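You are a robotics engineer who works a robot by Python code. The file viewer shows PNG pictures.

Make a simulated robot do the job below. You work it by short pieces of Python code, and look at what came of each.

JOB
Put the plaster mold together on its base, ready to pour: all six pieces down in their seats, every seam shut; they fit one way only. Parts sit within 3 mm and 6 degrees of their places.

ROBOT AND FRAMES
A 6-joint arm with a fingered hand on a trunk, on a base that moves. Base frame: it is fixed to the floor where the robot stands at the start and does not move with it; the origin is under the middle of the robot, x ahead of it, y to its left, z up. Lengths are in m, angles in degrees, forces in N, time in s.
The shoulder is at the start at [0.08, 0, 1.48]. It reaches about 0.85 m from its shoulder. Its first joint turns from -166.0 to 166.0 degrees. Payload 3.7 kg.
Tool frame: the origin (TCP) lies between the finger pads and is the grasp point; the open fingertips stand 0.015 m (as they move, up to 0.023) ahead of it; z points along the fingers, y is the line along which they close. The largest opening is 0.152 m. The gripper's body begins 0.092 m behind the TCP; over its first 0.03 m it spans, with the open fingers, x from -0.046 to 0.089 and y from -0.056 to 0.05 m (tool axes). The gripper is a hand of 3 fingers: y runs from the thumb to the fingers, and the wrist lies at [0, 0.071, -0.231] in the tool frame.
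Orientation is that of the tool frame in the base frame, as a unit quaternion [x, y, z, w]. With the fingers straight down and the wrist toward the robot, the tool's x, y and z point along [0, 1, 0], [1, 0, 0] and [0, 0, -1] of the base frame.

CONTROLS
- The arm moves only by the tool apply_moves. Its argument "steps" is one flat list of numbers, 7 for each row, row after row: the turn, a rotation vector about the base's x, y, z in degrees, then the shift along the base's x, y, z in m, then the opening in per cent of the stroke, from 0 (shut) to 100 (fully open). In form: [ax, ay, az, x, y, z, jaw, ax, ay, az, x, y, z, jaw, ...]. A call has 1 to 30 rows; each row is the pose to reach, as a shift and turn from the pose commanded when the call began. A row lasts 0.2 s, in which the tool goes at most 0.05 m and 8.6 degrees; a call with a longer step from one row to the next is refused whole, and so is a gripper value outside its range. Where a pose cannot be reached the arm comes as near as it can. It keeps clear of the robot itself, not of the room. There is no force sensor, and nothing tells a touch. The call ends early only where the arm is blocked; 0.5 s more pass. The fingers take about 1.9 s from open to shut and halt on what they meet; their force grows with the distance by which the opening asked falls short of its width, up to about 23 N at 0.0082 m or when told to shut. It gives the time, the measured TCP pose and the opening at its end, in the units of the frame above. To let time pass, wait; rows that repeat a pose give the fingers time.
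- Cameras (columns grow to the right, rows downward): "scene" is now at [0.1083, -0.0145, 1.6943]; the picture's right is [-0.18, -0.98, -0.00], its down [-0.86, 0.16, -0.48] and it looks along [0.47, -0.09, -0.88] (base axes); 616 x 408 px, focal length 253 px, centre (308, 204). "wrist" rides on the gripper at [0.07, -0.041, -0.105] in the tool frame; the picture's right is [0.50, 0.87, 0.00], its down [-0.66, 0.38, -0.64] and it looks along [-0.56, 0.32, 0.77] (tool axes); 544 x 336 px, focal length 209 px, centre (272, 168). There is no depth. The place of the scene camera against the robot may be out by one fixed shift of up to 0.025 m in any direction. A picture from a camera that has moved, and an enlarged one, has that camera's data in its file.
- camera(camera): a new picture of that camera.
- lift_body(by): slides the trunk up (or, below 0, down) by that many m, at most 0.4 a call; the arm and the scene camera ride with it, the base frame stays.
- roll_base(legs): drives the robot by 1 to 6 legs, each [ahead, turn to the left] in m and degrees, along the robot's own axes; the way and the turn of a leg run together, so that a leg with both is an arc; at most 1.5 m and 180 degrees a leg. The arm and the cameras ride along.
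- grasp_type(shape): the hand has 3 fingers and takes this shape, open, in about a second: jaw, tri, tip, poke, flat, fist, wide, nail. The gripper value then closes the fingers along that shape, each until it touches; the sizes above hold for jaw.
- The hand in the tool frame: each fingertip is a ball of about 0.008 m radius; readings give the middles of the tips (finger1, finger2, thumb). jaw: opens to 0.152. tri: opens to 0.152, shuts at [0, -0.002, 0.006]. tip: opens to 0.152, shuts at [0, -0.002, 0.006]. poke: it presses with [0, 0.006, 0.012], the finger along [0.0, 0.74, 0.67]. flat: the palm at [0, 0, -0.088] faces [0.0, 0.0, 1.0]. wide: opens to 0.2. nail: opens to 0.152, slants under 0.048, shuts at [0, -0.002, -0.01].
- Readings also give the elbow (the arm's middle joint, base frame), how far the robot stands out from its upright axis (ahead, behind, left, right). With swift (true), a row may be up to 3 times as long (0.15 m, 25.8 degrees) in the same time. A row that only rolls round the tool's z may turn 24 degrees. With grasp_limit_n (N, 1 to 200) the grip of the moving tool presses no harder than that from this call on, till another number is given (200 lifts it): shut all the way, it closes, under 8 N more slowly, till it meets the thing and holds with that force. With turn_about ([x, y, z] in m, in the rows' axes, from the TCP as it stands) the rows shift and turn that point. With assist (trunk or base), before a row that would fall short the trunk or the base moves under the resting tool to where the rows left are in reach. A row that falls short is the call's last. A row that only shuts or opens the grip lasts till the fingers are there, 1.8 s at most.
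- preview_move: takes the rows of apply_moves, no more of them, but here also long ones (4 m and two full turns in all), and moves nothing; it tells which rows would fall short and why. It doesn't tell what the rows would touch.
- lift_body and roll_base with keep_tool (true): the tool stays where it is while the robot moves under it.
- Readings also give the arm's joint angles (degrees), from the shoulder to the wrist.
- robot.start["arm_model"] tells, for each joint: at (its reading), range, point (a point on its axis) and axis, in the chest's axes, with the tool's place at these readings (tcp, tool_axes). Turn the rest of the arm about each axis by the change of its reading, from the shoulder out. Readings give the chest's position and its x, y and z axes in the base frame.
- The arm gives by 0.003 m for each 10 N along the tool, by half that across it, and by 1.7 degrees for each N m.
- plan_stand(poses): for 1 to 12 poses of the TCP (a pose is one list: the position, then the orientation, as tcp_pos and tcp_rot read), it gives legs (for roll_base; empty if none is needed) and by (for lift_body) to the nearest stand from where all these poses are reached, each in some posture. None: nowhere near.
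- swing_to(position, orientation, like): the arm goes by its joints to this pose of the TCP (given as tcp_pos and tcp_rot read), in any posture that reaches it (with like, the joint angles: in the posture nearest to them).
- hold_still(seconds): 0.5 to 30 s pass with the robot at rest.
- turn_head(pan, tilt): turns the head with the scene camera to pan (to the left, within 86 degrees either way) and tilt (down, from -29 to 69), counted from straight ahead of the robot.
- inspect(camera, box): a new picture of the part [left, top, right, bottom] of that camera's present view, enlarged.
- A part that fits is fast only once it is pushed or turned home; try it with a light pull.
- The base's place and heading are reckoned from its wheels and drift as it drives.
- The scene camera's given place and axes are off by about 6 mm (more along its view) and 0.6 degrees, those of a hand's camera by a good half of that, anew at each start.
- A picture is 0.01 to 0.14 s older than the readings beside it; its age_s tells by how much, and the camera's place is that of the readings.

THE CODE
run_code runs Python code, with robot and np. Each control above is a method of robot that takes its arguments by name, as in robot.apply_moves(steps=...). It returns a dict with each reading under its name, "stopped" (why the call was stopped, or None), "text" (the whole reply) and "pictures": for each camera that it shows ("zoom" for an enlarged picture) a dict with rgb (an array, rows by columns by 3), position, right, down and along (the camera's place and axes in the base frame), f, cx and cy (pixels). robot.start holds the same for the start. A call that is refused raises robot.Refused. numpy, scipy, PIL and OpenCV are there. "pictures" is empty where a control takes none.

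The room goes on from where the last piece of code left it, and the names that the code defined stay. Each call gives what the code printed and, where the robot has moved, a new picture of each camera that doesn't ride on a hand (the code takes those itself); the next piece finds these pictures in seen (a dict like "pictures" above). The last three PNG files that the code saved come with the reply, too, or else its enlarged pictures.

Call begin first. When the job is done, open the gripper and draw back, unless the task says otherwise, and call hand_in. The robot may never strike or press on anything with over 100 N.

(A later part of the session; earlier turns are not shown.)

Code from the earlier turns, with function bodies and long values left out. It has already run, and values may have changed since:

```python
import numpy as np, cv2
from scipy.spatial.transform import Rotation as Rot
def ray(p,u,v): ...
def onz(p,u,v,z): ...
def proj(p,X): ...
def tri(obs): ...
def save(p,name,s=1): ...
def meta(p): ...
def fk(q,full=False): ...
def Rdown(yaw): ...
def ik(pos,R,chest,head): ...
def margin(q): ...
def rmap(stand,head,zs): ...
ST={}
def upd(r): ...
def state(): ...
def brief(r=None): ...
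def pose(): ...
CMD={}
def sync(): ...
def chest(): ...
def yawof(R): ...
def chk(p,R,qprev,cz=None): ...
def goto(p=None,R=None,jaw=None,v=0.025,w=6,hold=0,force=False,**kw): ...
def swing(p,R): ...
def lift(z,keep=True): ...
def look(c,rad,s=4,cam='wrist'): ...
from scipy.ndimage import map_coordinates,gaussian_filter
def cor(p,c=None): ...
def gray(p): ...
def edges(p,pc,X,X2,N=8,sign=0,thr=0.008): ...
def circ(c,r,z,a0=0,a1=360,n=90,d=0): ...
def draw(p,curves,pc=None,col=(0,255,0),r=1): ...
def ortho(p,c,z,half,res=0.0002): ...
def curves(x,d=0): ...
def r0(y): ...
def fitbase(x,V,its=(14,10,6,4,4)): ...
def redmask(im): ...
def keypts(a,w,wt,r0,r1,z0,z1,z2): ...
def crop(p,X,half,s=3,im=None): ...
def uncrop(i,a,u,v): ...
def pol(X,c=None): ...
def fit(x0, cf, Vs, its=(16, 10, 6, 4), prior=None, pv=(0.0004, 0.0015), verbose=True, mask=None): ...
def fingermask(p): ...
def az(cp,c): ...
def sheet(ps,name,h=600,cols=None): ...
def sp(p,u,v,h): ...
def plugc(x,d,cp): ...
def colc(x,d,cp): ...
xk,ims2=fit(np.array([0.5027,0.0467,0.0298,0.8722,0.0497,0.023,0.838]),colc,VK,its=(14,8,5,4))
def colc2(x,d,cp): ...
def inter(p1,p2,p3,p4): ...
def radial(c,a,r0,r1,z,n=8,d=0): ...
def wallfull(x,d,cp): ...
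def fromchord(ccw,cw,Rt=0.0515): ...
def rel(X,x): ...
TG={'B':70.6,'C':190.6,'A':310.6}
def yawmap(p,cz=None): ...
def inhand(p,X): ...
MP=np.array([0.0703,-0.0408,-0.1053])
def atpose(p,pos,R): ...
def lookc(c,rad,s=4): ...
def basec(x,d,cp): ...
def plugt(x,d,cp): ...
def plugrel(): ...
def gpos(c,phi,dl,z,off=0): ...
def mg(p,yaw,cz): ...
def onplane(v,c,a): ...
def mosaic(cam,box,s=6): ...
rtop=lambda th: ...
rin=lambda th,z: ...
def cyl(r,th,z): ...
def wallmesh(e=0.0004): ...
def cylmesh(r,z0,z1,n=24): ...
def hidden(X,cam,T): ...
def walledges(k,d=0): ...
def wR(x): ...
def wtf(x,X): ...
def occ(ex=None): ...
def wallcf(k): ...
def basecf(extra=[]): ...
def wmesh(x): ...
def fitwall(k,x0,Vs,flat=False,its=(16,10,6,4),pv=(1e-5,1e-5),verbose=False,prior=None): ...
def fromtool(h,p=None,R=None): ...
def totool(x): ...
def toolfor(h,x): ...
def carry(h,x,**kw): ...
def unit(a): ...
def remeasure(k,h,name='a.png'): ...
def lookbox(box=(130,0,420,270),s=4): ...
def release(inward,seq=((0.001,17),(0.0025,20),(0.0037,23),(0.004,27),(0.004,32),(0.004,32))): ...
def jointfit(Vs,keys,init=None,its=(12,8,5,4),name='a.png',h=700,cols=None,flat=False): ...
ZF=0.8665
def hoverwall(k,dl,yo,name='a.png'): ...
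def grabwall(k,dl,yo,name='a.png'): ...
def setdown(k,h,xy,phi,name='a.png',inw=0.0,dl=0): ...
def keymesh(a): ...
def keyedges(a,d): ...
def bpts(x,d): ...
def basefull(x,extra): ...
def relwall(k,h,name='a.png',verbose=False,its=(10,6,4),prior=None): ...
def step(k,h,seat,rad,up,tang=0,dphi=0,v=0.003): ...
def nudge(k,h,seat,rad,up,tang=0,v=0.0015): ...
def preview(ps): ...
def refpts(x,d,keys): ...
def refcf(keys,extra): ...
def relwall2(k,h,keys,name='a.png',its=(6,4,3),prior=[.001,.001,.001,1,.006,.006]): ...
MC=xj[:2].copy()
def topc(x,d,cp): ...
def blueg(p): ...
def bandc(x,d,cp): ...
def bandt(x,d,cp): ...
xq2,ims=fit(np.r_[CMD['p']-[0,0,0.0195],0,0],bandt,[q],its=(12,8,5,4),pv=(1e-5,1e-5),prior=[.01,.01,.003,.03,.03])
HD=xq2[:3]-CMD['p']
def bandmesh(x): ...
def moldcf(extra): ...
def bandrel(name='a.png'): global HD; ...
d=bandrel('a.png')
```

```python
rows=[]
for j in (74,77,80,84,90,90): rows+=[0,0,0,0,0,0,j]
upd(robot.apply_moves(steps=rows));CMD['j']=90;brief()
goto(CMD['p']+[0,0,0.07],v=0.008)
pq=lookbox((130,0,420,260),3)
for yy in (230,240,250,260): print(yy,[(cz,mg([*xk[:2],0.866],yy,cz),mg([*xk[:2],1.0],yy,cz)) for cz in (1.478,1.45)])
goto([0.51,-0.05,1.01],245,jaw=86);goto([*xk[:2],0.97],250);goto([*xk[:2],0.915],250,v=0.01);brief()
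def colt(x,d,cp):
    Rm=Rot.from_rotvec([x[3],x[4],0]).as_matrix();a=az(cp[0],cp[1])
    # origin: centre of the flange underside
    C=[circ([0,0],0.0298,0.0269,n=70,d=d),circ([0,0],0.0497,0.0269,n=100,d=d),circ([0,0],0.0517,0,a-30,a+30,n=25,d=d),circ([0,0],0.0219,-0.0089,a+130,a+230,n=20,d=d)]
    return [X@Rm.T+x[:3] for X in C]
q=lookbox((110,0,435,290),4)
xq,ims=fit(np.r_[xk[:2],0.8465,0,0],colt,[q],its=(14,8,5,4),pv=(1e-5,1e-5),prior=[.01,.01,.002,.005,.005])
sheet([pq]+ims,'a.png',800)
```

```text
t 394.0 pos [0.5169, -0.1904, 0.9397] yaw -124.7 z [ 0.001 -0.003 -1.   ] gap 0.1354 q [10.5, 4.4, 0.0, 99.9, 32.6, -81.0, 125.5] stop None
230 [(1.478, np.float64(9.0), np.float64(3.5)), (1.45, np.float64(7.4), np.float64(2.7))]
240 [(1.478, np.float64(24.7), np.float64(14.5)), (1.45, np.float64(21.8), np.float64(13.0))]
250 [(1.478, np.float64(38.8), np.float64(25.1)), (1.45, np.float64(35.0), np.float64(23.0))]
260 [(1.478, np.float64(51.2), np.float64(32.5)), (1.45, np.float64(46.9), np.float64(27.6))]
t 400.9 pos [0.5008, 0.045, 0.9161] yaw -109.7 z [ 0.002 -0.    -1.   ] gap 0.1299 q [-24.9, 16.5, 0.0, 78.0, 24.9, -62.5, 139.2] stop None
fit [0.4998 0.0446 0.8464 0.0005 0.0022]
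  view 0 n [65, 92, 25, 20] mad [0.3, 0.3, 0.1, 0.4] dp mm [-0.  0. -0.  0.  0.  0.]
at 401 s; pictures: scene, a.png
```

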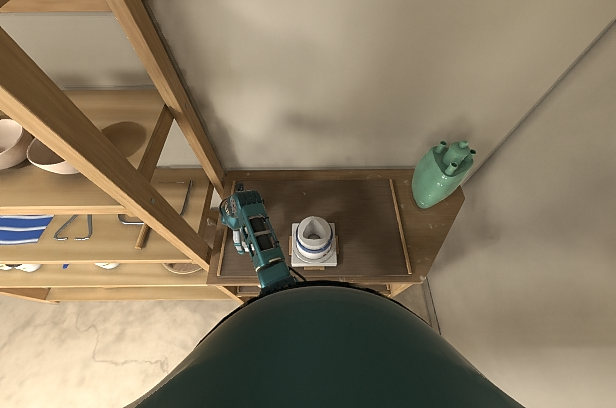

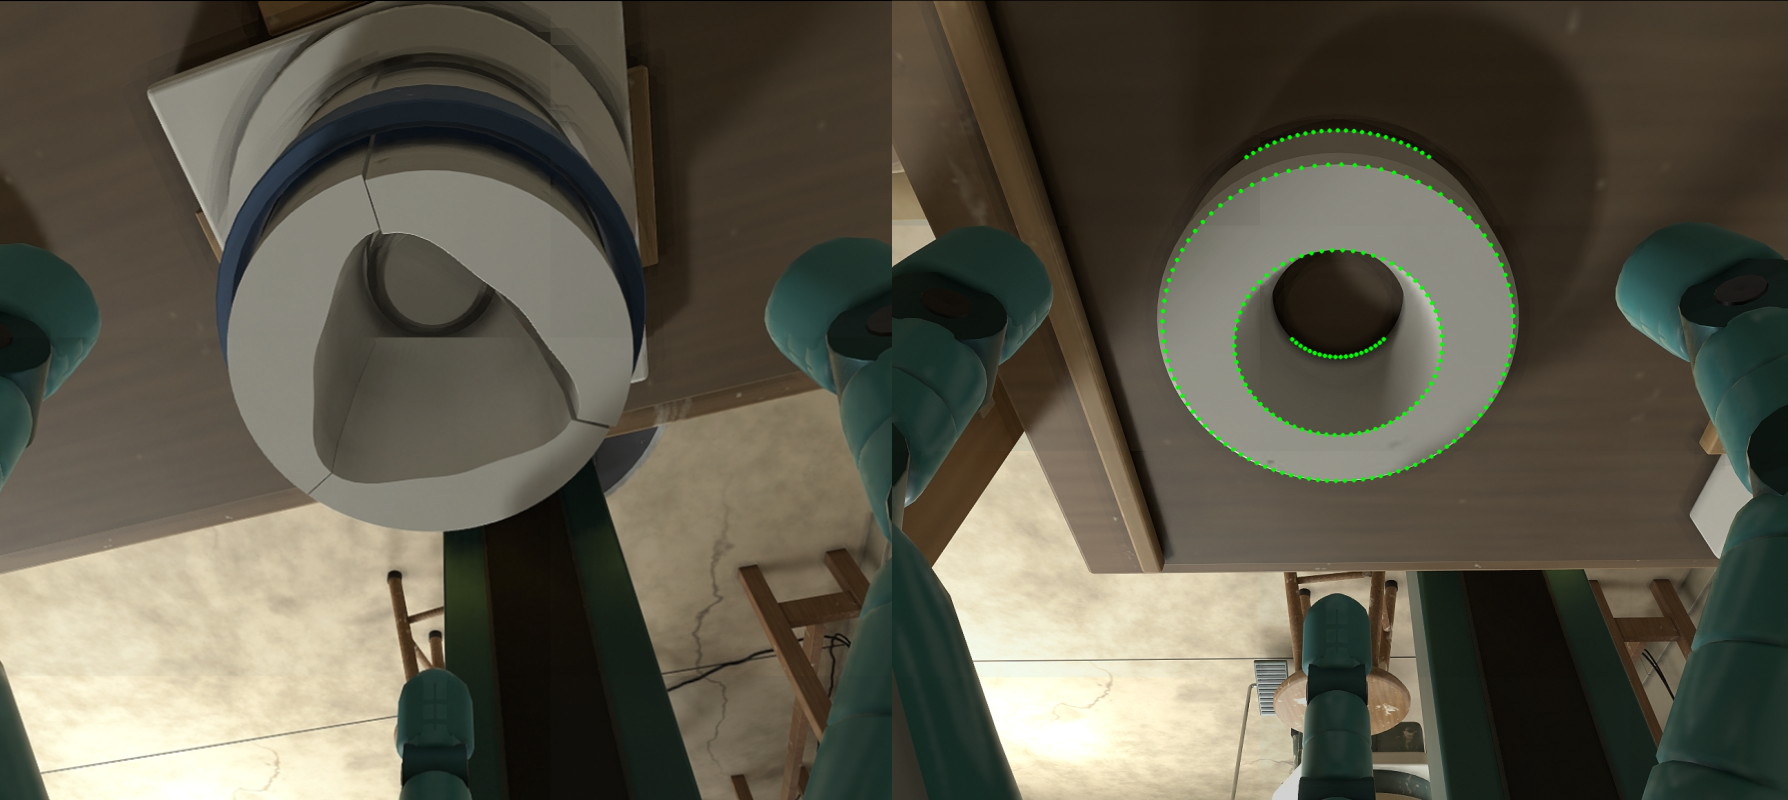

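```python
goto([*xq[:2],0.89],v=0.008);goto([*xq[:2],0.8655],v=0.005)
goto(jaw=0,grasp_limit_n=7,hold=3);brief();print(ST['fingertips'])
goto(jaw=0,grasp_limit_n=17,hold=2);print(ST['finger_gap'],ST['fingertips'])
goto(CMD['p']+[0,0,0.02],v=0.004);brief();print(ST['fingertips'])
def colt2(x,d,cp):
    Rm=Rot.from_rotvec([x[3],x[4],0]).as_matrix();a=az(cp[0],cp[1])
    C=[circ([0,0],0.0298,0.0269,n=70,d=d),circ([0,0],0.0497,0.0269,n=100,d=d),circ([0,0],0.0517,0,a-30,a+30,n=25,d=d),circ([0,0],0.0219,-0.0089,a+150,a+210,n=12,d=d)]
    return [X@Rm.T+x[:3] for X in C]
q=lookbox((110,0,435,290),4)
xq2,ims=fit(np.r_[CMD['p']-[0,0,0.0197],0,0],colt2,[q],its=(10,6,4),pv=(1e-5,1e-5),prior=[.01,.01,.003,.03,.03])
print((xq2[:3]-CMD['p'])*1000,np.degrees(xq2[3:]))
sheet(ims,'a.png',850)
```

```text
t 406.0 pos [0.5009, 0.0461, 0.8645] yaw -109.9 z [ 0. -0. -1.] gap 0.0981 q [-25.0, 17.7, 0.0, 65.4, 28.2, -52.2, 133.2] stop None
[[0.0503, 0.0287, 0.0063], [-0.0486, 0.0278, 0.0066], [-0.0005, -0.0581, 0.0063]]
0.0959 [[0.0503, 0.0287, 0.0063], [-0.0474, 0.0272, 0.0057], [0.0, -0.0572, 0.0064]]
t 408.0 pos [0.4998, 0.0462, 0.8858] yaw -109.8 z [ 0.003  0.004 -1.   ] gap 0.0959 q [-25.0, 16.8, 0.0, 71.2, 26.6, -56.5, 135.9] stop None
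[[0.0503, 0.0287, 0.0063], [-0.0474, 0.0272, 0.0057], [0.0, -0.0572, 0.0064]]
fit [ 0.5004  0.0446  0.8658 -0.0003  0.0033]
  view 0 n [68, 80, 25, 12] mad [0.1, 0.1, 0.1, 0.2] dp mm [-0.  0.  0.  0.  0.  0.]
[  0.5977   0.0152 -19.708 ] [-0.0152  0.19  ]
at 408 s; pictures: scene, a.png
```

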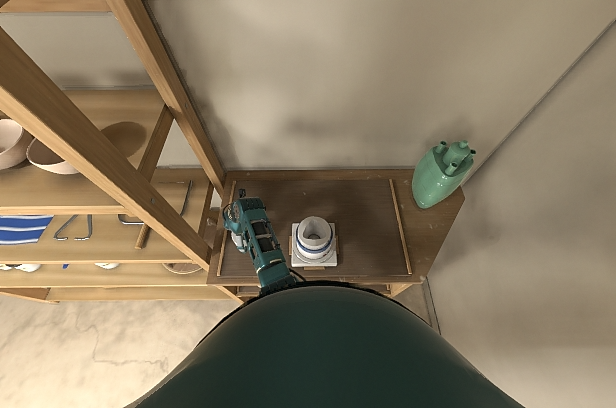

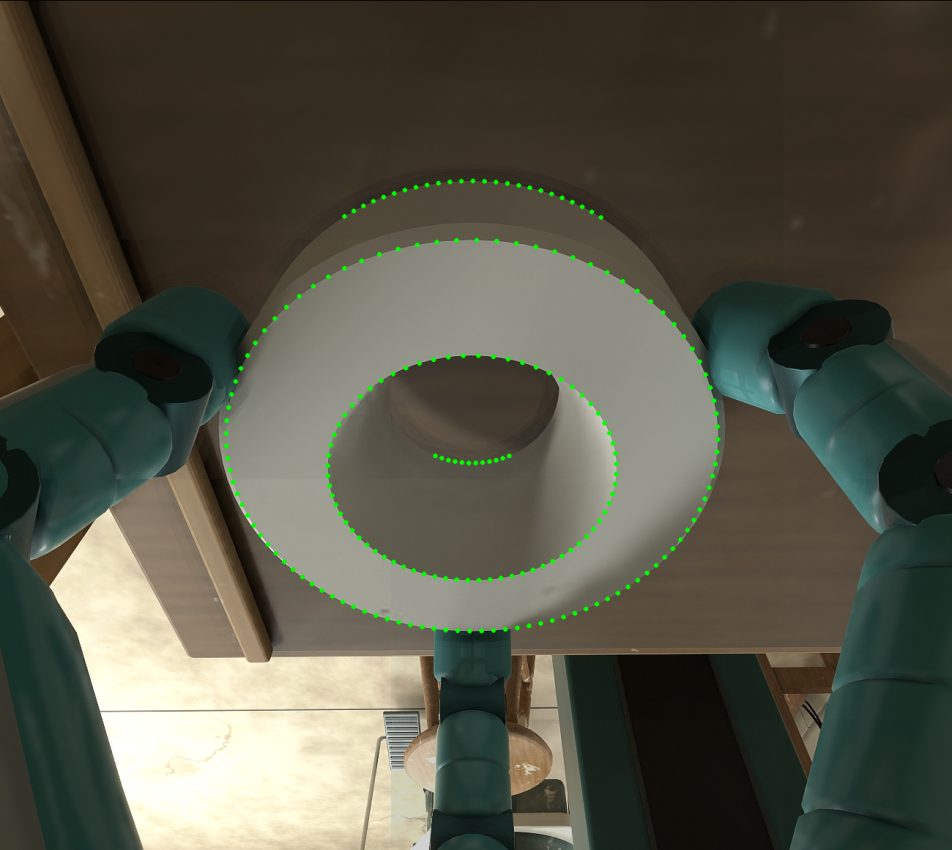

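```python
goto([0.50,0.03,1.03],250,v=0.012)
goto([*MC,1.03],250,v=0.015);brief()
HK=xq2[:3]-np.array([*xq[:2],0.8855]);print(HK)
def moldcf2(extra):
    cache={}
    def pts(x,d): return np.vstack([circ(x,0.0513,x[2]+.1,n=160,d=d),circ(x,0.0740,x[2]+.0069,n=120,d=d),circ(x,0.0627,x[2]+.0069,n=120,d=d)])
    def cf(x,d,cp):
        key=(cp[0].tobytes(),cp[1].tobytes())
        if key not in cache: cache[key]=~hidden(pts(cp[1],0),cp[0],np.vstack([wmesh(np.r_[cp[1][:3],TG[k],0,0]) for k in 'ABC']+[bandmesh(cp[1][:3]+[0,0,.055])]+extra))
        return [pts(x,d)[cache[key]]]
    return cf
def colrel(name='a.png'):
    q=lookbox((110,0,435,290),4)
    a,im=fit(np.r_[CMD['p']+HK,xq2[3:]],colt2,[q],its=(8,5,3),pv=(1e-5,1e-5),prior=[.002,.002,.002,.02,.02],verbose=False)
    ex=[cylmesh(0.0525,-0.0003,0.027)+a[:3]]
    m,im2=fit(np.r_[MC,ZF-0.001],moldcf2(ex),[q],its=(12,8,5,4),pv=(1e-5,1e-5),prior=[.003,.003,.001])
    d=a[:3]-m-[0,0,.1]
    print('in hand',(a[:3]-CMD['p'])*1000,'tilt',np.degrees(a[3:]),'flange - wall top (mm)',d*1000)
    q2=dict(q);q2['rgb']=im[0]
    sheet([draw(q2,moldcf2(ex)(m,0,(cor(q)['position'],m)),col=(255,0,0),r=2)],name,900)
    return d
d=colrel('b.png')
goto(CMD['p']+[-d[0],-d[1],-(d[2]-0.0135)],v=0.005);brief()
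d=colrel('a.png')
```

```text
t 414.4 pos [0.5165, -0.1899, 1.0307] yaw -109.8 z [ 0.001 -0.004 -1.   ] gap 0.0958 q [11.6, 11.0, 0.0, 111.6, 38.9, -104.2, 124.0] stop None
[ 0.0006  0.     -0.0197]
fit [ 0.5147 -0.1891  0.8661]
  view 0 n [139] mad [0.5] dp mm [ 0. -0.  0.  0. -0. -0.]
in hand [  0.6294   0.0604 -19.7717] tilt [-0.0288  0.205 ] flange - wall top (mm) [ 1.9313 -1.0997 44.1116]
t 416.1 pos [0.5147, -0.1877, 0.9992] yaw -109.8 z [ 0.003 -0.007 -1.   ] gap 0.0958 q [11.3, 8.9, 0.0, 107.6, 37.8, -99.3, 120.2] stop None
fit [ 0.5145 -0.1892  0.8657]
  view 0 n [124] mad [0.4] dp mm [ 0. -0.  0. -0.  0.  0.]
in hand [  0.6342   0.0671 -19.7841] tilt [-0.0124  0.2027] flange - wall top (mm) [ 0.2119  0.0543 13.8907]
at 416 s; pictures: scene, b.png, a.png
```

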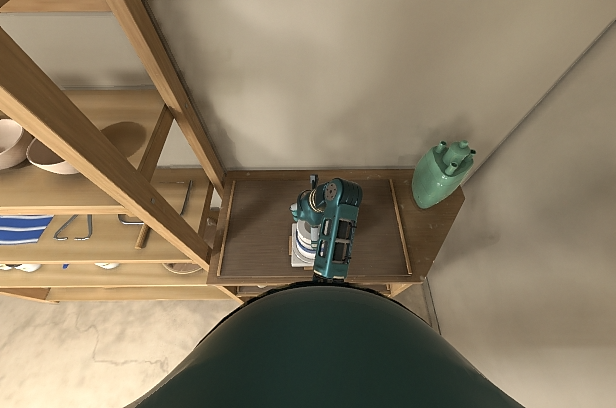

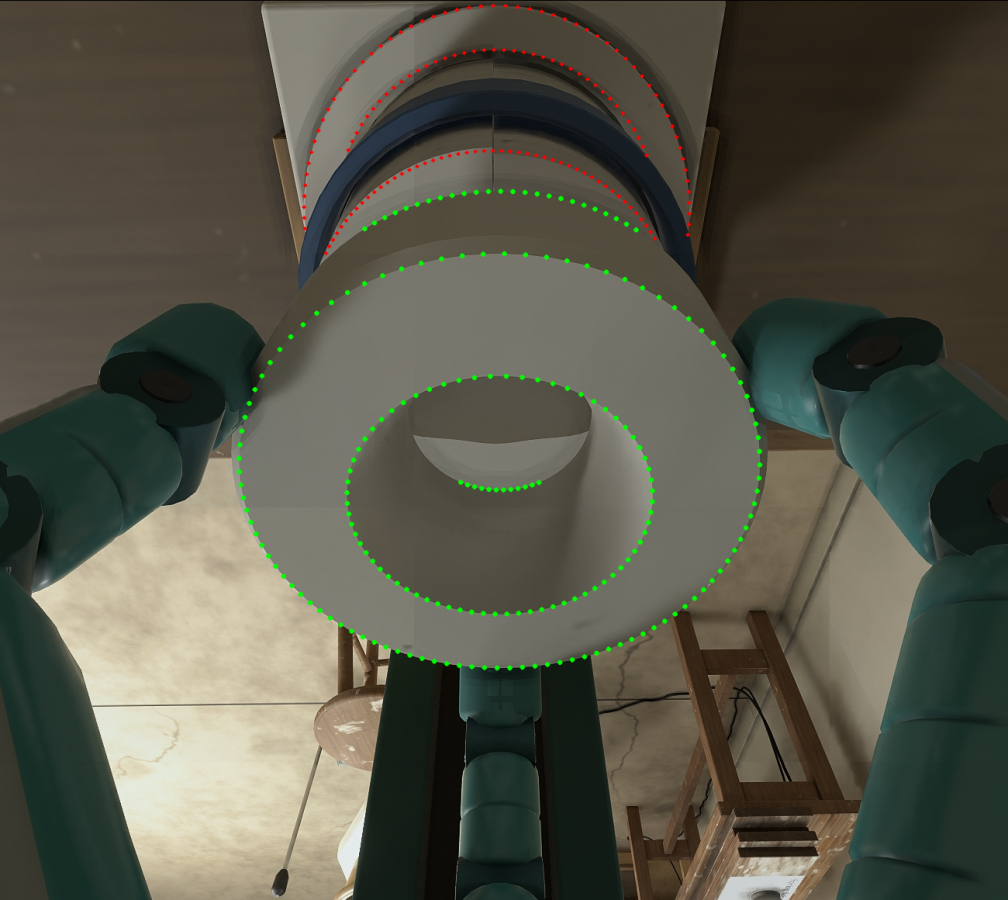

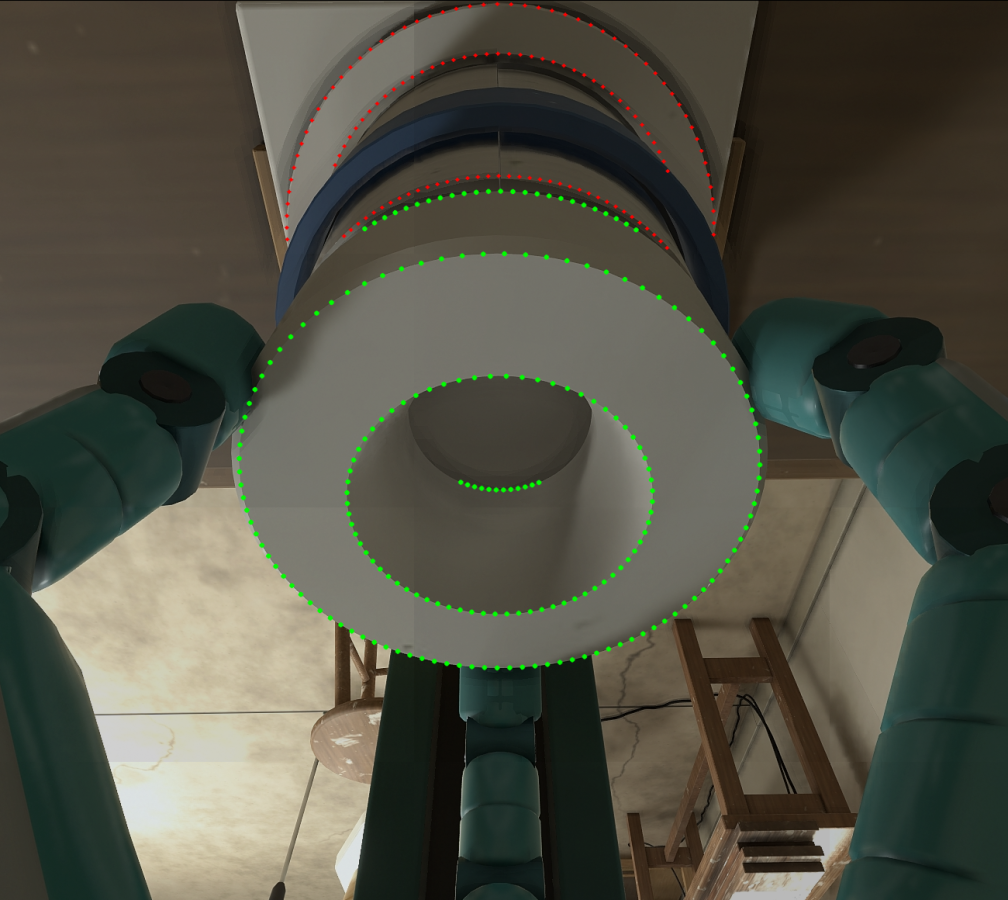

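```python
for dz in (0.004,0.003,0.003,0.002):
    d0=d.copy()
    goto(CMD['p']+[0,0,-dz],v=0.0015);brief()
    d=colrel('a.png');print(ST['fingertips'])
    if d0[2]-d[2]<dz-0.0015: print('held up');break
```

```text
t 417.1 pos [0.5147, -0.1882, 0.9942] yaw -109.8 z [ 0.003 -0.007 -1.   ] gap 0.0958 q [11.3, 8.6, 0.0, 106.9, 37.8, -98.6, 119.7] stop None
fit [ 0.5146 -0.1894  0.8659]
  view 0 n [121] mad [0.4] dp mm [ 0. -0.  0. -0.  0.  0.]
in hand [  0.6384   0.0643 -19.7781] tilt [-0.0207  0.2001] flange - wall top (mm) [0.1098 0.2887 9.6728]
[[0.0503, 0.0287, 0.0063], [-0.0474, 0.0272, 0.0057], [0.0, -0.0572, 0.0064]]
t 418.0 pos [0.5139, -0.1886, 0.9932] yaw -109.9 z [ 0.004 -0.003 -1.   ] gap 0.0956 q [11.4, 8.4, 0.0, 106.7, 37.9, -98.1, 119.4] stop None
fit [ 0.5148 -0.1897  0.8651]
  view 0 n [116] mad [0.4] dp mm [ 0.  0. -0. -0.  0.  0.]
in hand [  0.6978   0.1037 -19.5335] tilt [0.1703 0.286 ] flange - wall top (mm) [-0.0482  0.595   7.7449]
[[0.0503, 0.0287, 0.0063], [-0.0474, 0.0272, 0.0057], [0.0, -0.0572, 0.0064]]
t 418.9 pos [0.5139, -0.1886, 0.9927] yaw -109.9 z [ 0.006  0.001 -1.   ] gap 0.0956 q [11.5, 8.5, 0.0, 106.4, 38.1, -97.9, 119.2] stop None
fit [ 0.5147 -0.1901  0.8627]
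  view 0 n [118] mad [0.4] dp mm [ 0.  0. -0.  0.  0.  0.]
in hand [  0.6774   0.0526 -19.1589] tilt [0.0481 0.3963] flange - wall top (mm) [0.0264 0.939  7.4961]
[[0.0503, 0.0287, 0.0063], [-0.0474, 0.0272, 0.0057], [0.0, -0.0572, 0.0064]]
held up
at 419 s; pictures: scene, a.png
```

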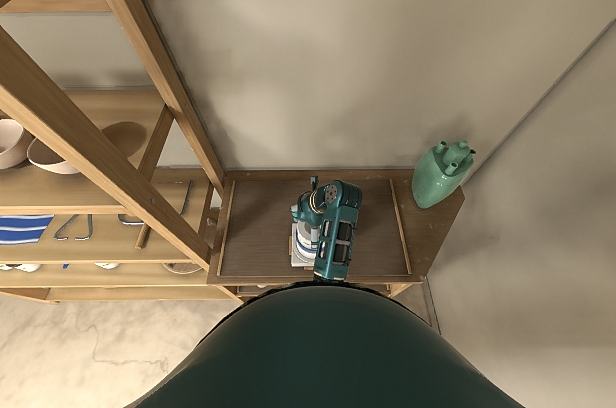

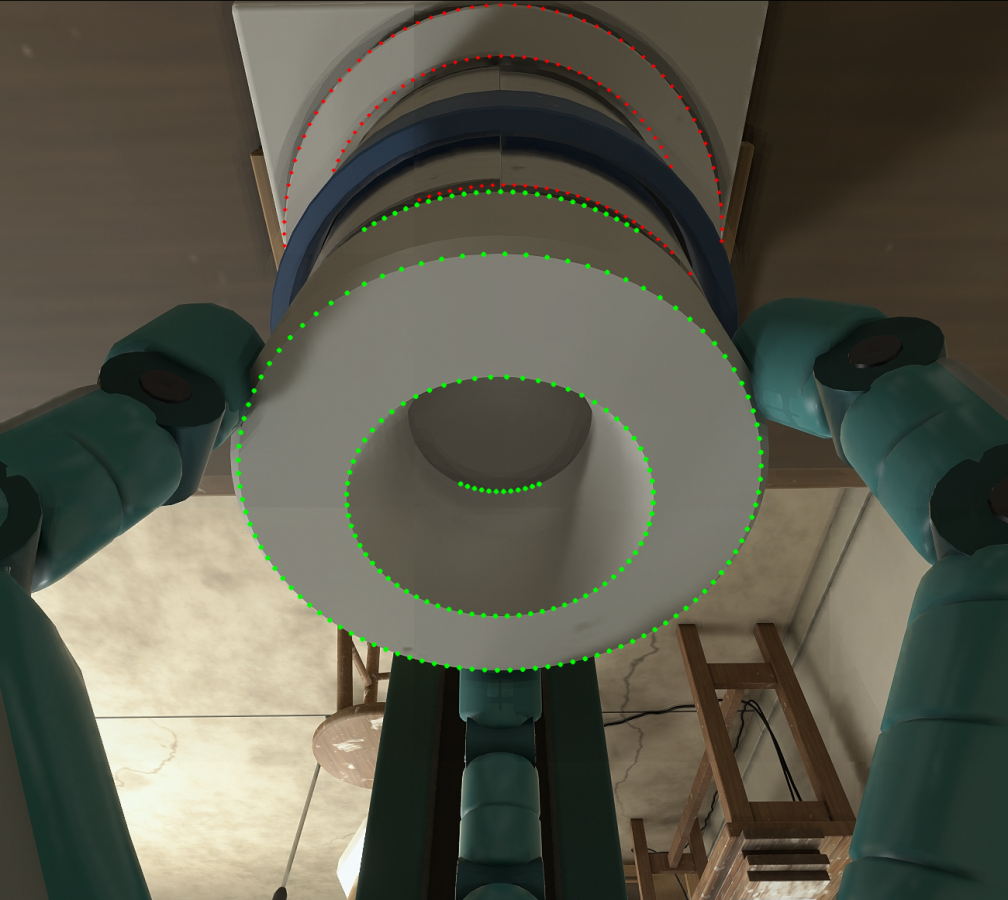

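```python
goto(CMD['p']+[0,0,0.008],v=0.002);goto(CMD['p']+[0,0,0.04],v=0.008);brief()
dq=colrel('a.png')
goto([0.55,-0.25,1.12],235,v=0.015);brief()
c_,h_=chest();Rb=Rot.from_euler('z',h_,degrees=True).as_matrix()
def fkw(q):
    p,R,P=fk(q,True);return Rb@p+c_,Rb@R,[Rb@x+c_ for x in P]
cam=np.array(seen['scene']['position']);print(cam)
rng=np.random.default_rng(0);q0=np.array(ST['joint angles']);res=[]
for i in range(12000):
    q=np.array([rng.uniform(15,60),rng.uniform(15,60),0,rng.uniform(60,125),rng.uniform(40,150),rng.uniform(-108,-40),rng.uniform(-20,160)])
    p,R,P=fkw(q);v=cam-p;dist=np.linalg.norm(v);v/=dist
    if np.hypot(*(p-c_)[:2])<0.42 or p[2]<1.2 or p[0]>0.68 or p[1]>-0.1 or p[1]<-0.55 or v[2]>0.82: continue
    res.append((R[:,2]@v-0.001*np.abs(q-q0).sum(),R[:,2]@v,q,p,R[:,2],P[4]))
res.sort(key=lambda r:-r[0])
for r in res[:6]: print(round(r[1],2),r[2].round(),r[3],r[4].round(2),r[5].round(2))
```

```text
t 421.7 pos [0.5141, -0.1885, 1.0385] yaw -109.9 z [ 0.004 -0.003 -1.   ] gap 0.0959 q [11.4, 11.2, 0.0, 113.2, 39.1, -105.4, 125.3] stop None
fit [ 0.5143 -0.1896  0.8663]
  view 0 n [123] mad [0.3] dp mm [ 0. -0.  0. -0. -0. -0.]
in hand [  0.7144   0.0483 -19.6899] tilt [-0.0175  0.3199] flange - wall top (mm) [ 0.4629  0.4666 51.4047]
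t 423.9 pos [0.55, -0.2488, 1.1199] yaw -124.6 z [ 0.001 -0.004 -1.   ] gap 0.0959 q [19.6, 22.7, 0.0, 116.4, 39.3, -113.7, 139.1] stop None
[ 0.1836 -0.2387  1.6944]
0.51 [ 33.  35.   0.  63. 148. -92. 150.] [ 0.5637 -0.2532  1.3695] [-0.32  0.87  0.37] [ 0.6  -0.44  1.22]
0.49 [ 18.  52.   0.  71. 147. -86. 160.] [ 0.5452 -0.1498  1.5138] [-0.66  0.73  0.16] [ 0.68 -0.32  1.41]
0.48 [  58.   44.    0.   63.  140. -105.  159.] [ 0.4967 -0.4038  1.3789] [-0.15  0.99  0.05] [ 0.5  -0.63  1.3 ]
0.43 [  46.   29.    0.   65.  140. -106.  152.] [ 0.4959 -0.2999  1.2842] [-0.27  0.94  0.21] [ 0.52 -0.51  1.17]
0.46 [  39.   54.    0.   68.  149. -105.  155.] [ 0.5172 -0.2962  1.4612] [-0.47  0.88 -0.08] [ 0.62 -0.51  1.41]
0.44 [ 50.  20.   0.  68. 136. -90. 158.] [ 0.5172 -0.3175  1.2611] [0.01 0.92 0.4 ] [ 0.46 -0.51  1.12]
at 424 s; pictures: scene, a.png
```

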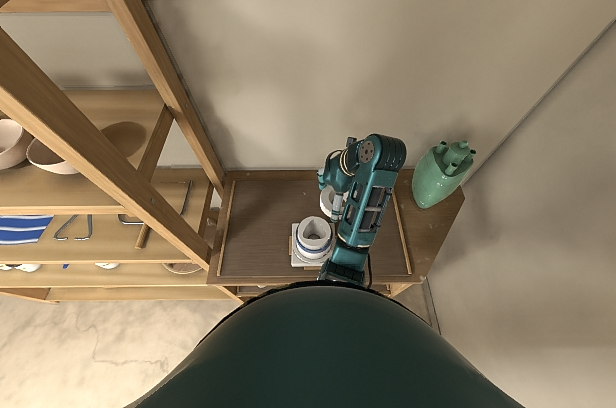

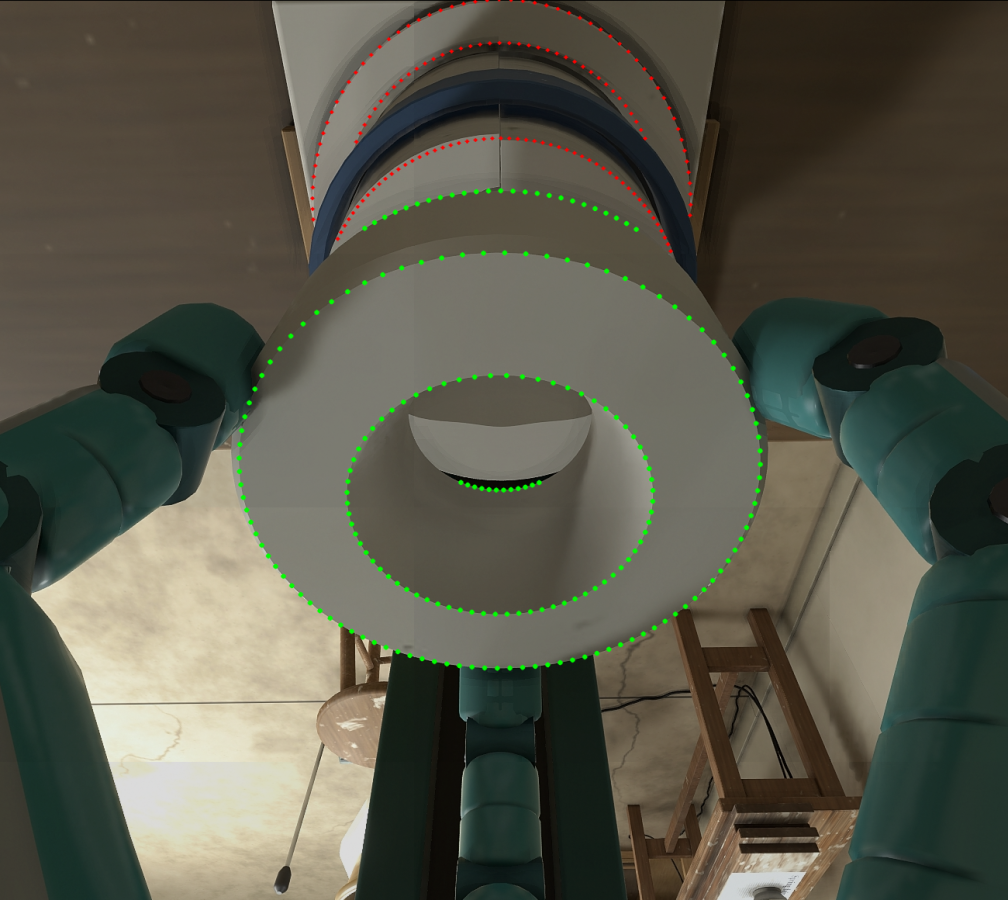

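```python
q1=np.array([24,42,0,72,148,-95,152.])
q0=chk(CMD['p'],CMD['R'],np.array(ST['joint angles']))
N=40
path=[]
for k in range(N+1):
    s_=k/N;s_=s_*s_*(3-2*s_)
    p,R,P=fkw(q0+(q1-q0)*s_);path.append((p,Rot.from_matrix(R)))
    if k%5==0: print(p.round(3),R[:,2].round(2),'wrist',P[4].round(2),'cam',(p+R@MP).round(2),'elbow',P[2].round(2))
print(path[0][0]-CMD['p'],np.degrees((path[0][1]*CMD['R'].inv()).magnitude()))
v=cam-path[-1][0];print(v/np.linalg.norm(v)@path[-1][1].as_matrix()[:,2],np.linalg.norm(v))
preview(path[2::2])
```

```text
[ 0.55 -0.25  1.12] [ 0. -0. -1.] wrist [ 0.51 -0.31  1.35] cam [ 0.63 -0.26  1.23] elbow [ 0.31 -0.27  1.18]
[ 0.554 -0.236  1.123] [-0.    0.06 -1.  ] wrist [ 0.52 -0.31  1.35] cam [ 0.64 -0.25  1.23] elbow [ 0.32 -0.27  1.18]
[ 0.559 -0.2    1.136] [-0.03  0.24 -0.97] wrist [ 0.54 -0.32  1.35] cam [ 0.64 -0.22  1.24] elbow [ 0.33 -0.28  1.19]
[ 0.558 -0.157  1.169] [-0.11  0.47 -0.87] wrist [ 0.56 -0.33  1.34] cam [ 0.65 -0.19  1.26] elbow [ 0.34 -0.28  1.2 ]
[ 0.55  -0.126  1.226] [-0.23  0.7  -0.68] wrist [ 0.59 -0.34  1.34] cam [ 0.65 -0.17  1.3 ] elbow [ 0.36 -0.29  1.21]
[ 0.539 -0.122  1.297] [-0.37  0.84 -0.4 ] wrist [ 0.61 -0.35  1.33] cam [ 0.65 -0.17  1.35] elbow [ 0.38 -0.3   1.22]
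[ 0.532 -0.142  1.363] [-0.49  0.86 -0.13] wrist [ 0.63 -0.36  1.33] cam [ 0.65 -0.19  1.39] elbow [ 0.39 -0.3   1.23]
[ 0.53  -0.171  1.409] [-0.56  0.83  0.08] wrist [ 0.64 -0.37  1.32] cam [ 0.65 -0.22  1.42] elbow [ 0.4  -0.31  1.24]
[ 0.53  -0.185  1.425] [-0.58  0.8   0.15] wrist [ 0.65 -0.37  1.32] cam [ 0.66 -0.23  1.43] elbow [ 0.4  -0.31  1.25]
[0.0001 0.0003 0.0001] 0.022470131559755427
0.4458810268953565 0.4424398436624644
every row is in reach
fingertips at the last pose, as now bent (base frame): [[0.558, -0.149, 1.387], [0.484, -0.207, 1.409], [0.541, -0.178, 1.481]]
at 424 s; pictures: scene
```

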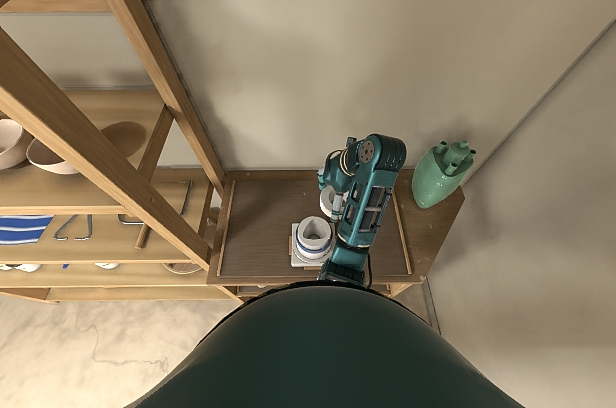

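```python
def follow(path):
    P=list(path)
    while P:
        ch,P=P[:20],P[20:];rows=[]
        for pp,RR in ch: rows+=list(np.degrees((RR*CMD['R'].inv()).as_rotvec()))+list(pp-CMD['p'])+[CMD['j']]
        r=upd(robot.apply_moves(steps=[float(v) for v in rows]));CMD['p'],CMD['R']=ch[-1];brief();print(ST['fingertips'])
        if r['stopped']: sync();raise Exception(r['text'])
goto(jaw=0,grasp_limit_n=22,hold=1)
follow(path[1:])
robot.turn_head(pan=0,tilt=38)
U=look(CMD['p']+CMD['R'].apply([0,0,0.02]),0.075,6,cam='scene')
sheet([U],'a.png',900)
```

```text
t 429.3 pos [0.5498, -0.1237, 1.2256] yaw -107.9 z [-0.234  0.698 -0.677] gap 0.0953 q [21.7, 32.6, 0.0, 94.0, 93.7, -104.3, 145.7] stop None
[[0.0493, 0.0287, 0.0054], [-0.0474, 0.0272, 0.0057], [0.0, -0.0572, 0.0064]]
t 433.8 pos [0.5301, -0.1837, 1.4255] yaw -178.9 z [-0.574  0.805  0.146] gap 0.0951 q [24.0, 42.1, 0.0, 72.1, 147.7, -94.8, 151.8] stop None
[[0.0493, 0.0287, 0.0054], [-0.0474, 0.0272, 0.0057], [0.0, -0.0572, 0.0064]]
at 435 s; pictures: scene, a.png
```

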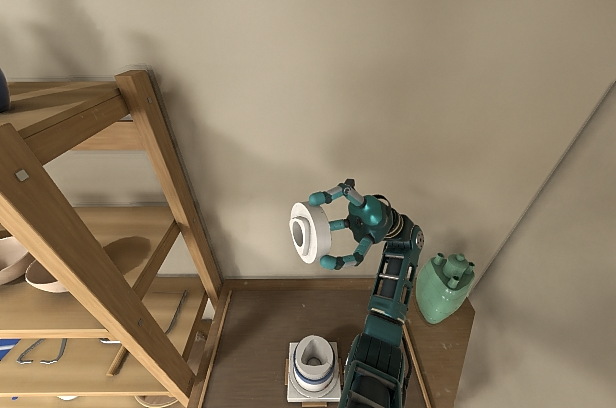

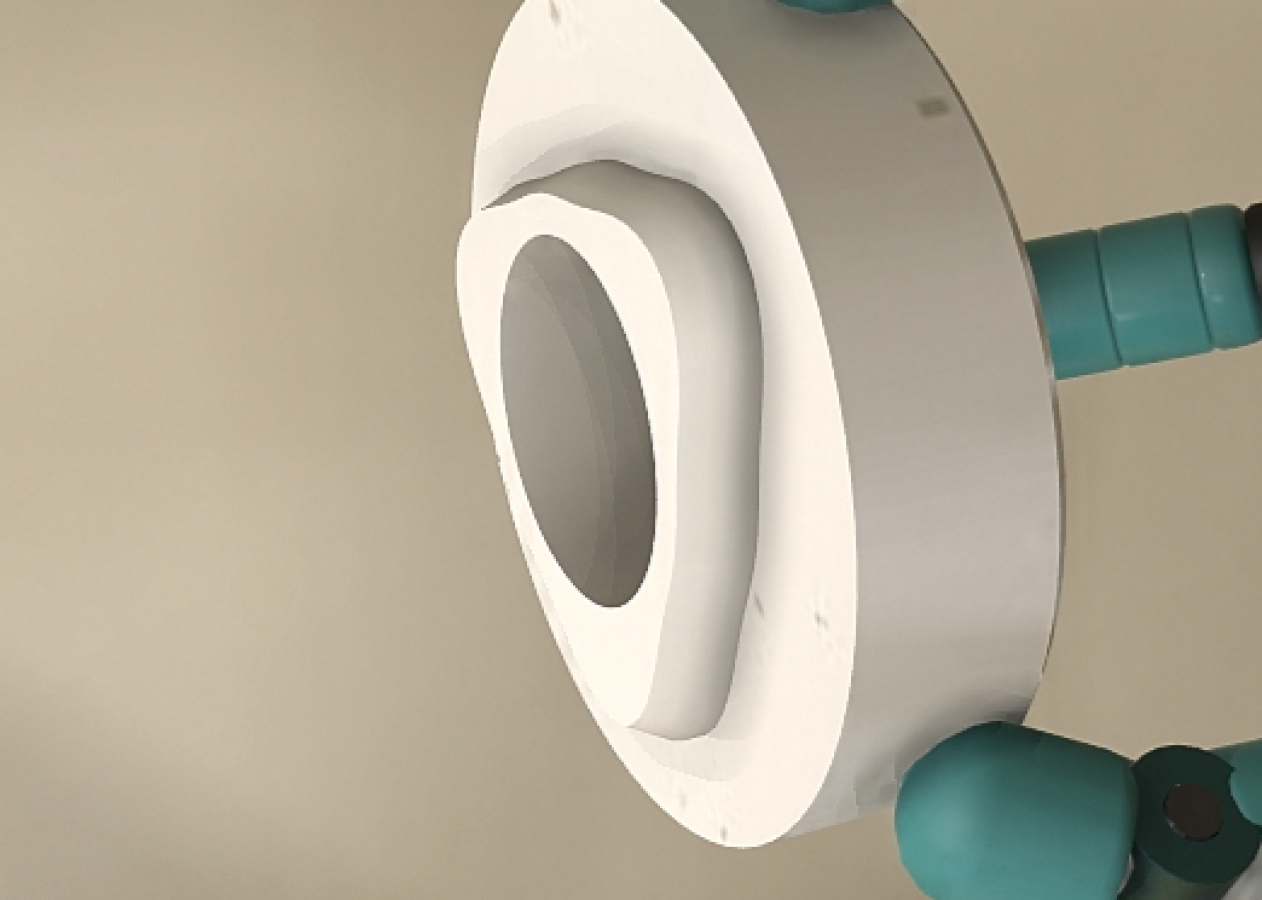

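```python
def scenelook():
    p=mosaic('scene',[255,170,365,290],6);p['cam']='scene';p['tp']=CMD['p'].copy();p['tR']=CMD['R'].as_matrix();return p
U1=scenelook()
q2=np.array([24,46,0,76,156,-108,160.])
pth2=[]
for k in range(1,9):
    p,R,P=fkw(q1+(q2-q1)*k/8);pth2.append((p,Rot.from_matrix(R)))
v=cam-pth2[-1][0];print(pth2[-1][0],v/np.linalg.norm(v)@pth2[-1][1].as_matrix()[:,2])
follow(pth2)
p=robot.camera(camera='scene')['pictures']['scene'];u,v=proj(p,CMD['p']+CMD['R'].apply([0,0,0.02]))[0];print(u,v)
U2=mosaic('scene',[int(u)-60,int(v)-70,int(u)+60,int(v)+55],6);U2['cam']='scene';U2['tp']=CMD['p'].copy();U2['tR']=CMD['R'].as_matrix()
sheet([U1,U2],'a.png',750)
```

```text
[ 0.4687 -0.217   1.4251] 0.46555802866645685
t 437.2 pos [0.4702, -0.2168, 1.4246] yaw -76.0 z [-0.771  0.631 -0.087] gap 0.0951 q [23.9, 46.2, 0.0, 75.6, 156.1, -108.3, 159.6] stop None
[[0.0493, 0.0287, 0.0054], [-0.0474, 0.0272, 0.0057], [0.0, -0.0572, 0.0064]]
315.69067598054824 266.839551274481
at 437 s; pictures: scene, a.png
```

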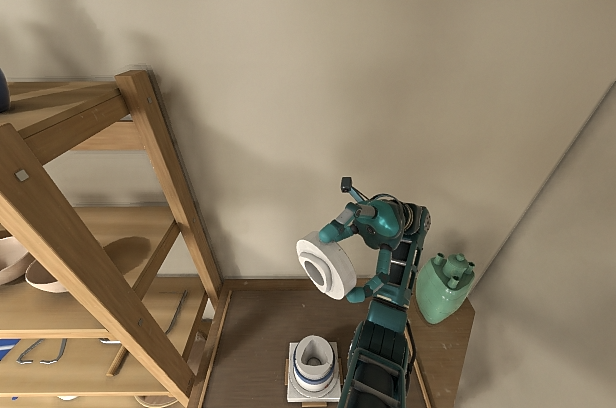

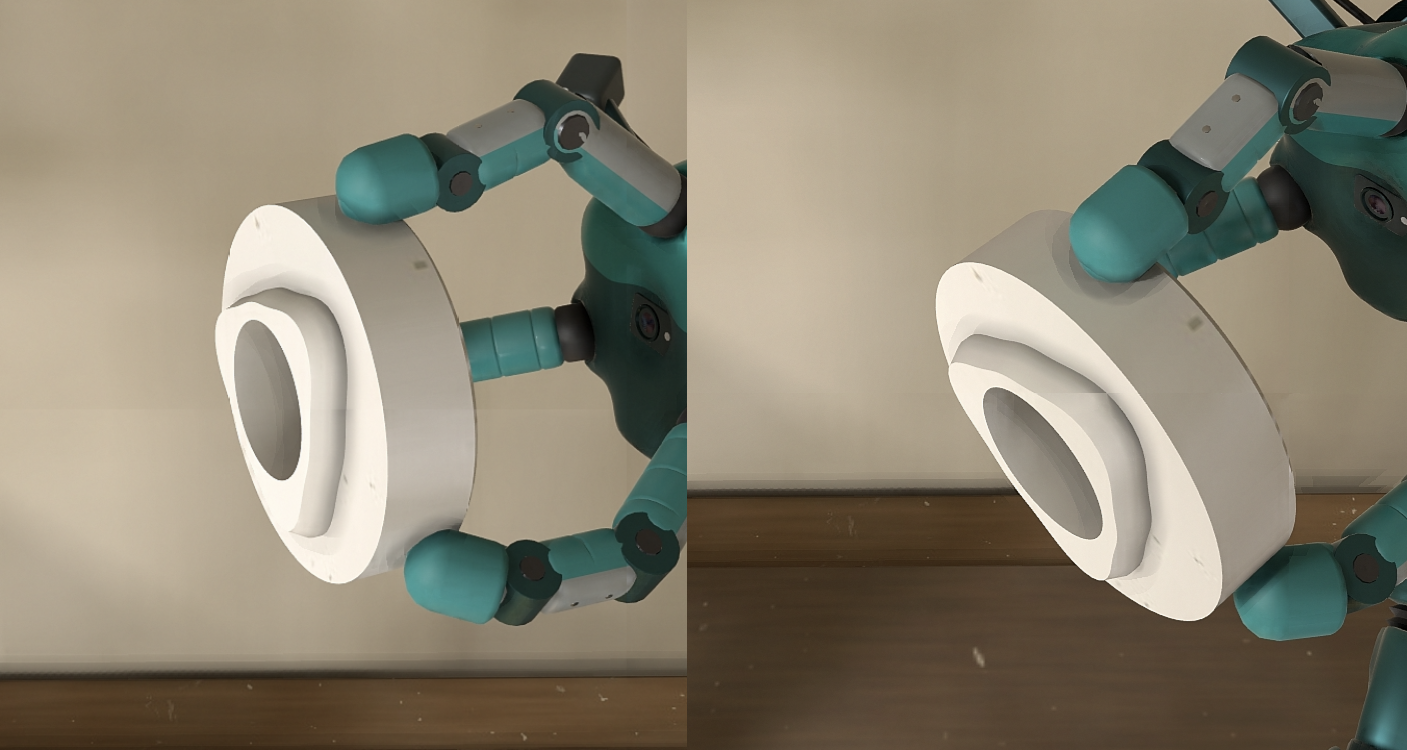

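```python
def toolview(p):
    q={k:v for k,v in p.items() if k not in('g','fm')};R=p['tR']
    q['position']=R.T@(p['position']-p['tp'])
    for k in('right','down','along'):q[k]=R.T@p[k]
    return q
outs=[];PSI=[]
for Ui,hc in ((U1,(267,400)),(U2,(1042-687,463))):
    T=toolview(Ui);k_=Ui['rgb'].shape[0]/750
    o,dv=ray(T,hc[0]*k_,hc[1]*k_);X0=o+dv*(np.linalg.norm(np.array([0,0,.0286])-o)+0.0)
    def cf(x,d,cp):
        Rm=Rot.from_rotvec([x[3],x[4],0]).as_matrix();a=az(cp[0],cp[1])
        return [X@Rm.T+x[:3] for X in (circ([0,0],0.0517,0,a-125,a+125,n=80,d=d),circ([0,0],0.0219,0.0089,n=50,d=d))]
    # depth from the flange's apparent length
    best=None
    for dd in (-0.02,-0.01,0,0.01,0.02):
        x0=np.r_[X0+dv*dd-[0,0,.0089],0,0]
        x,ims=fit(x0,cf,[T],its=(20,12,8,5,4),pv=(1e-6,1e-6),prior=[.03,.03,.03,.02,.02],verbose=False)
        pc=cor(T);sc=0
        for X,X2 in zip(cf(x,0,(pc['position'],x)),cf(x,.5,(pc['position'],x))):
            E,Nn,ok=edges(T,pc,X,X2,4);sc+=(np.abs(((proj(pc,X)-E)*Nn).sum(1))[ok]<1).sum()
        if best is None or sc>best[0]:best=(sc,x,ims)
    sc,x,ims=best;print(sc,x[:3],np.degrees(x[3:]))
    Rm=Rot.from_rotvec([x[3],x[4],0]).as_matrix()
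    g=(np.arange(600)+.5)*0.00017-0.051
    X=np.stack([np.repeat(g[None,:],600,0),np.repeat(-g[:,None],600,1),np.full((600,600),0.0089)],-1).reshape(-1,3)@Rm.T+x[:3]
    UV=(proj(T,X)-.5).reshape(600,600,2).astype(np.float32);im=cv2.remap(T['rgb'],UV[...,0],UV[...,1],cv2.INTER_LINEAR)
    def lob(y,d,cp):
        th=np.linspace(0,360,120,endpoint=False)+d
        r=rtop((th+60)%120-60)*y[2]-y[1]
        return [cyl(r,th+y[0]+60,0.0089)@Rm.T+x[:3]]
    # coarse search for the lobe angle
    gimg=gray(T);gm=np.hypot(*np.gradient(gimg));S=[]
    for a in range(120):
        Uu=proj(T,lob([a,0.002,1],0,None)[0])-.5;S.append(np.minimum(map_coordinates(gaussian_filter(gm,2) if a==0 else gs,[Uu[:,1],Uu[:,0]],order=1),0.02).mean()) if (gs:=gaussian_filter(gm,2) if a==0 else gs) is not None else None
    a0=int(np.argmax(S))
    y,ims2=fit(np.array([a0,0.002,1.0]),lob,[T],its=(10,6,4,3),pv=(1e-6,1e-6),prior=[10,.003,.05])
    print('coarse',a0,'lobe angle in tool xy',y[0]%120);PSI.append(y[0]%120)
    outs+=[ims[0],ims2[0],im]
sheet(outs,'a.png',620,3)
```

```text
130 [-0.0058 -0.0008  0.0195] [0.0099 0.6499]
fit [114.4712   0.001    0.919 ]
  view 0 n [103] mad [0.4] dp mm [ 0. -0.  0.  0.  0. -0.]
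coarse 110 lobe angle in tool xy 114.47122501560608
130 [-0.0073 -0.0007  0.0209] [0.0859 0.2399]
fit [114.0754   0.001    0.9175]
  view 0 n [120] mad [0.3] dp mm [ 0. -0.  0.  0.  0. -0.]
coarse 106 lobe angle in tool xy 114.07540711422972
at 437 s; pictures: a.png
```

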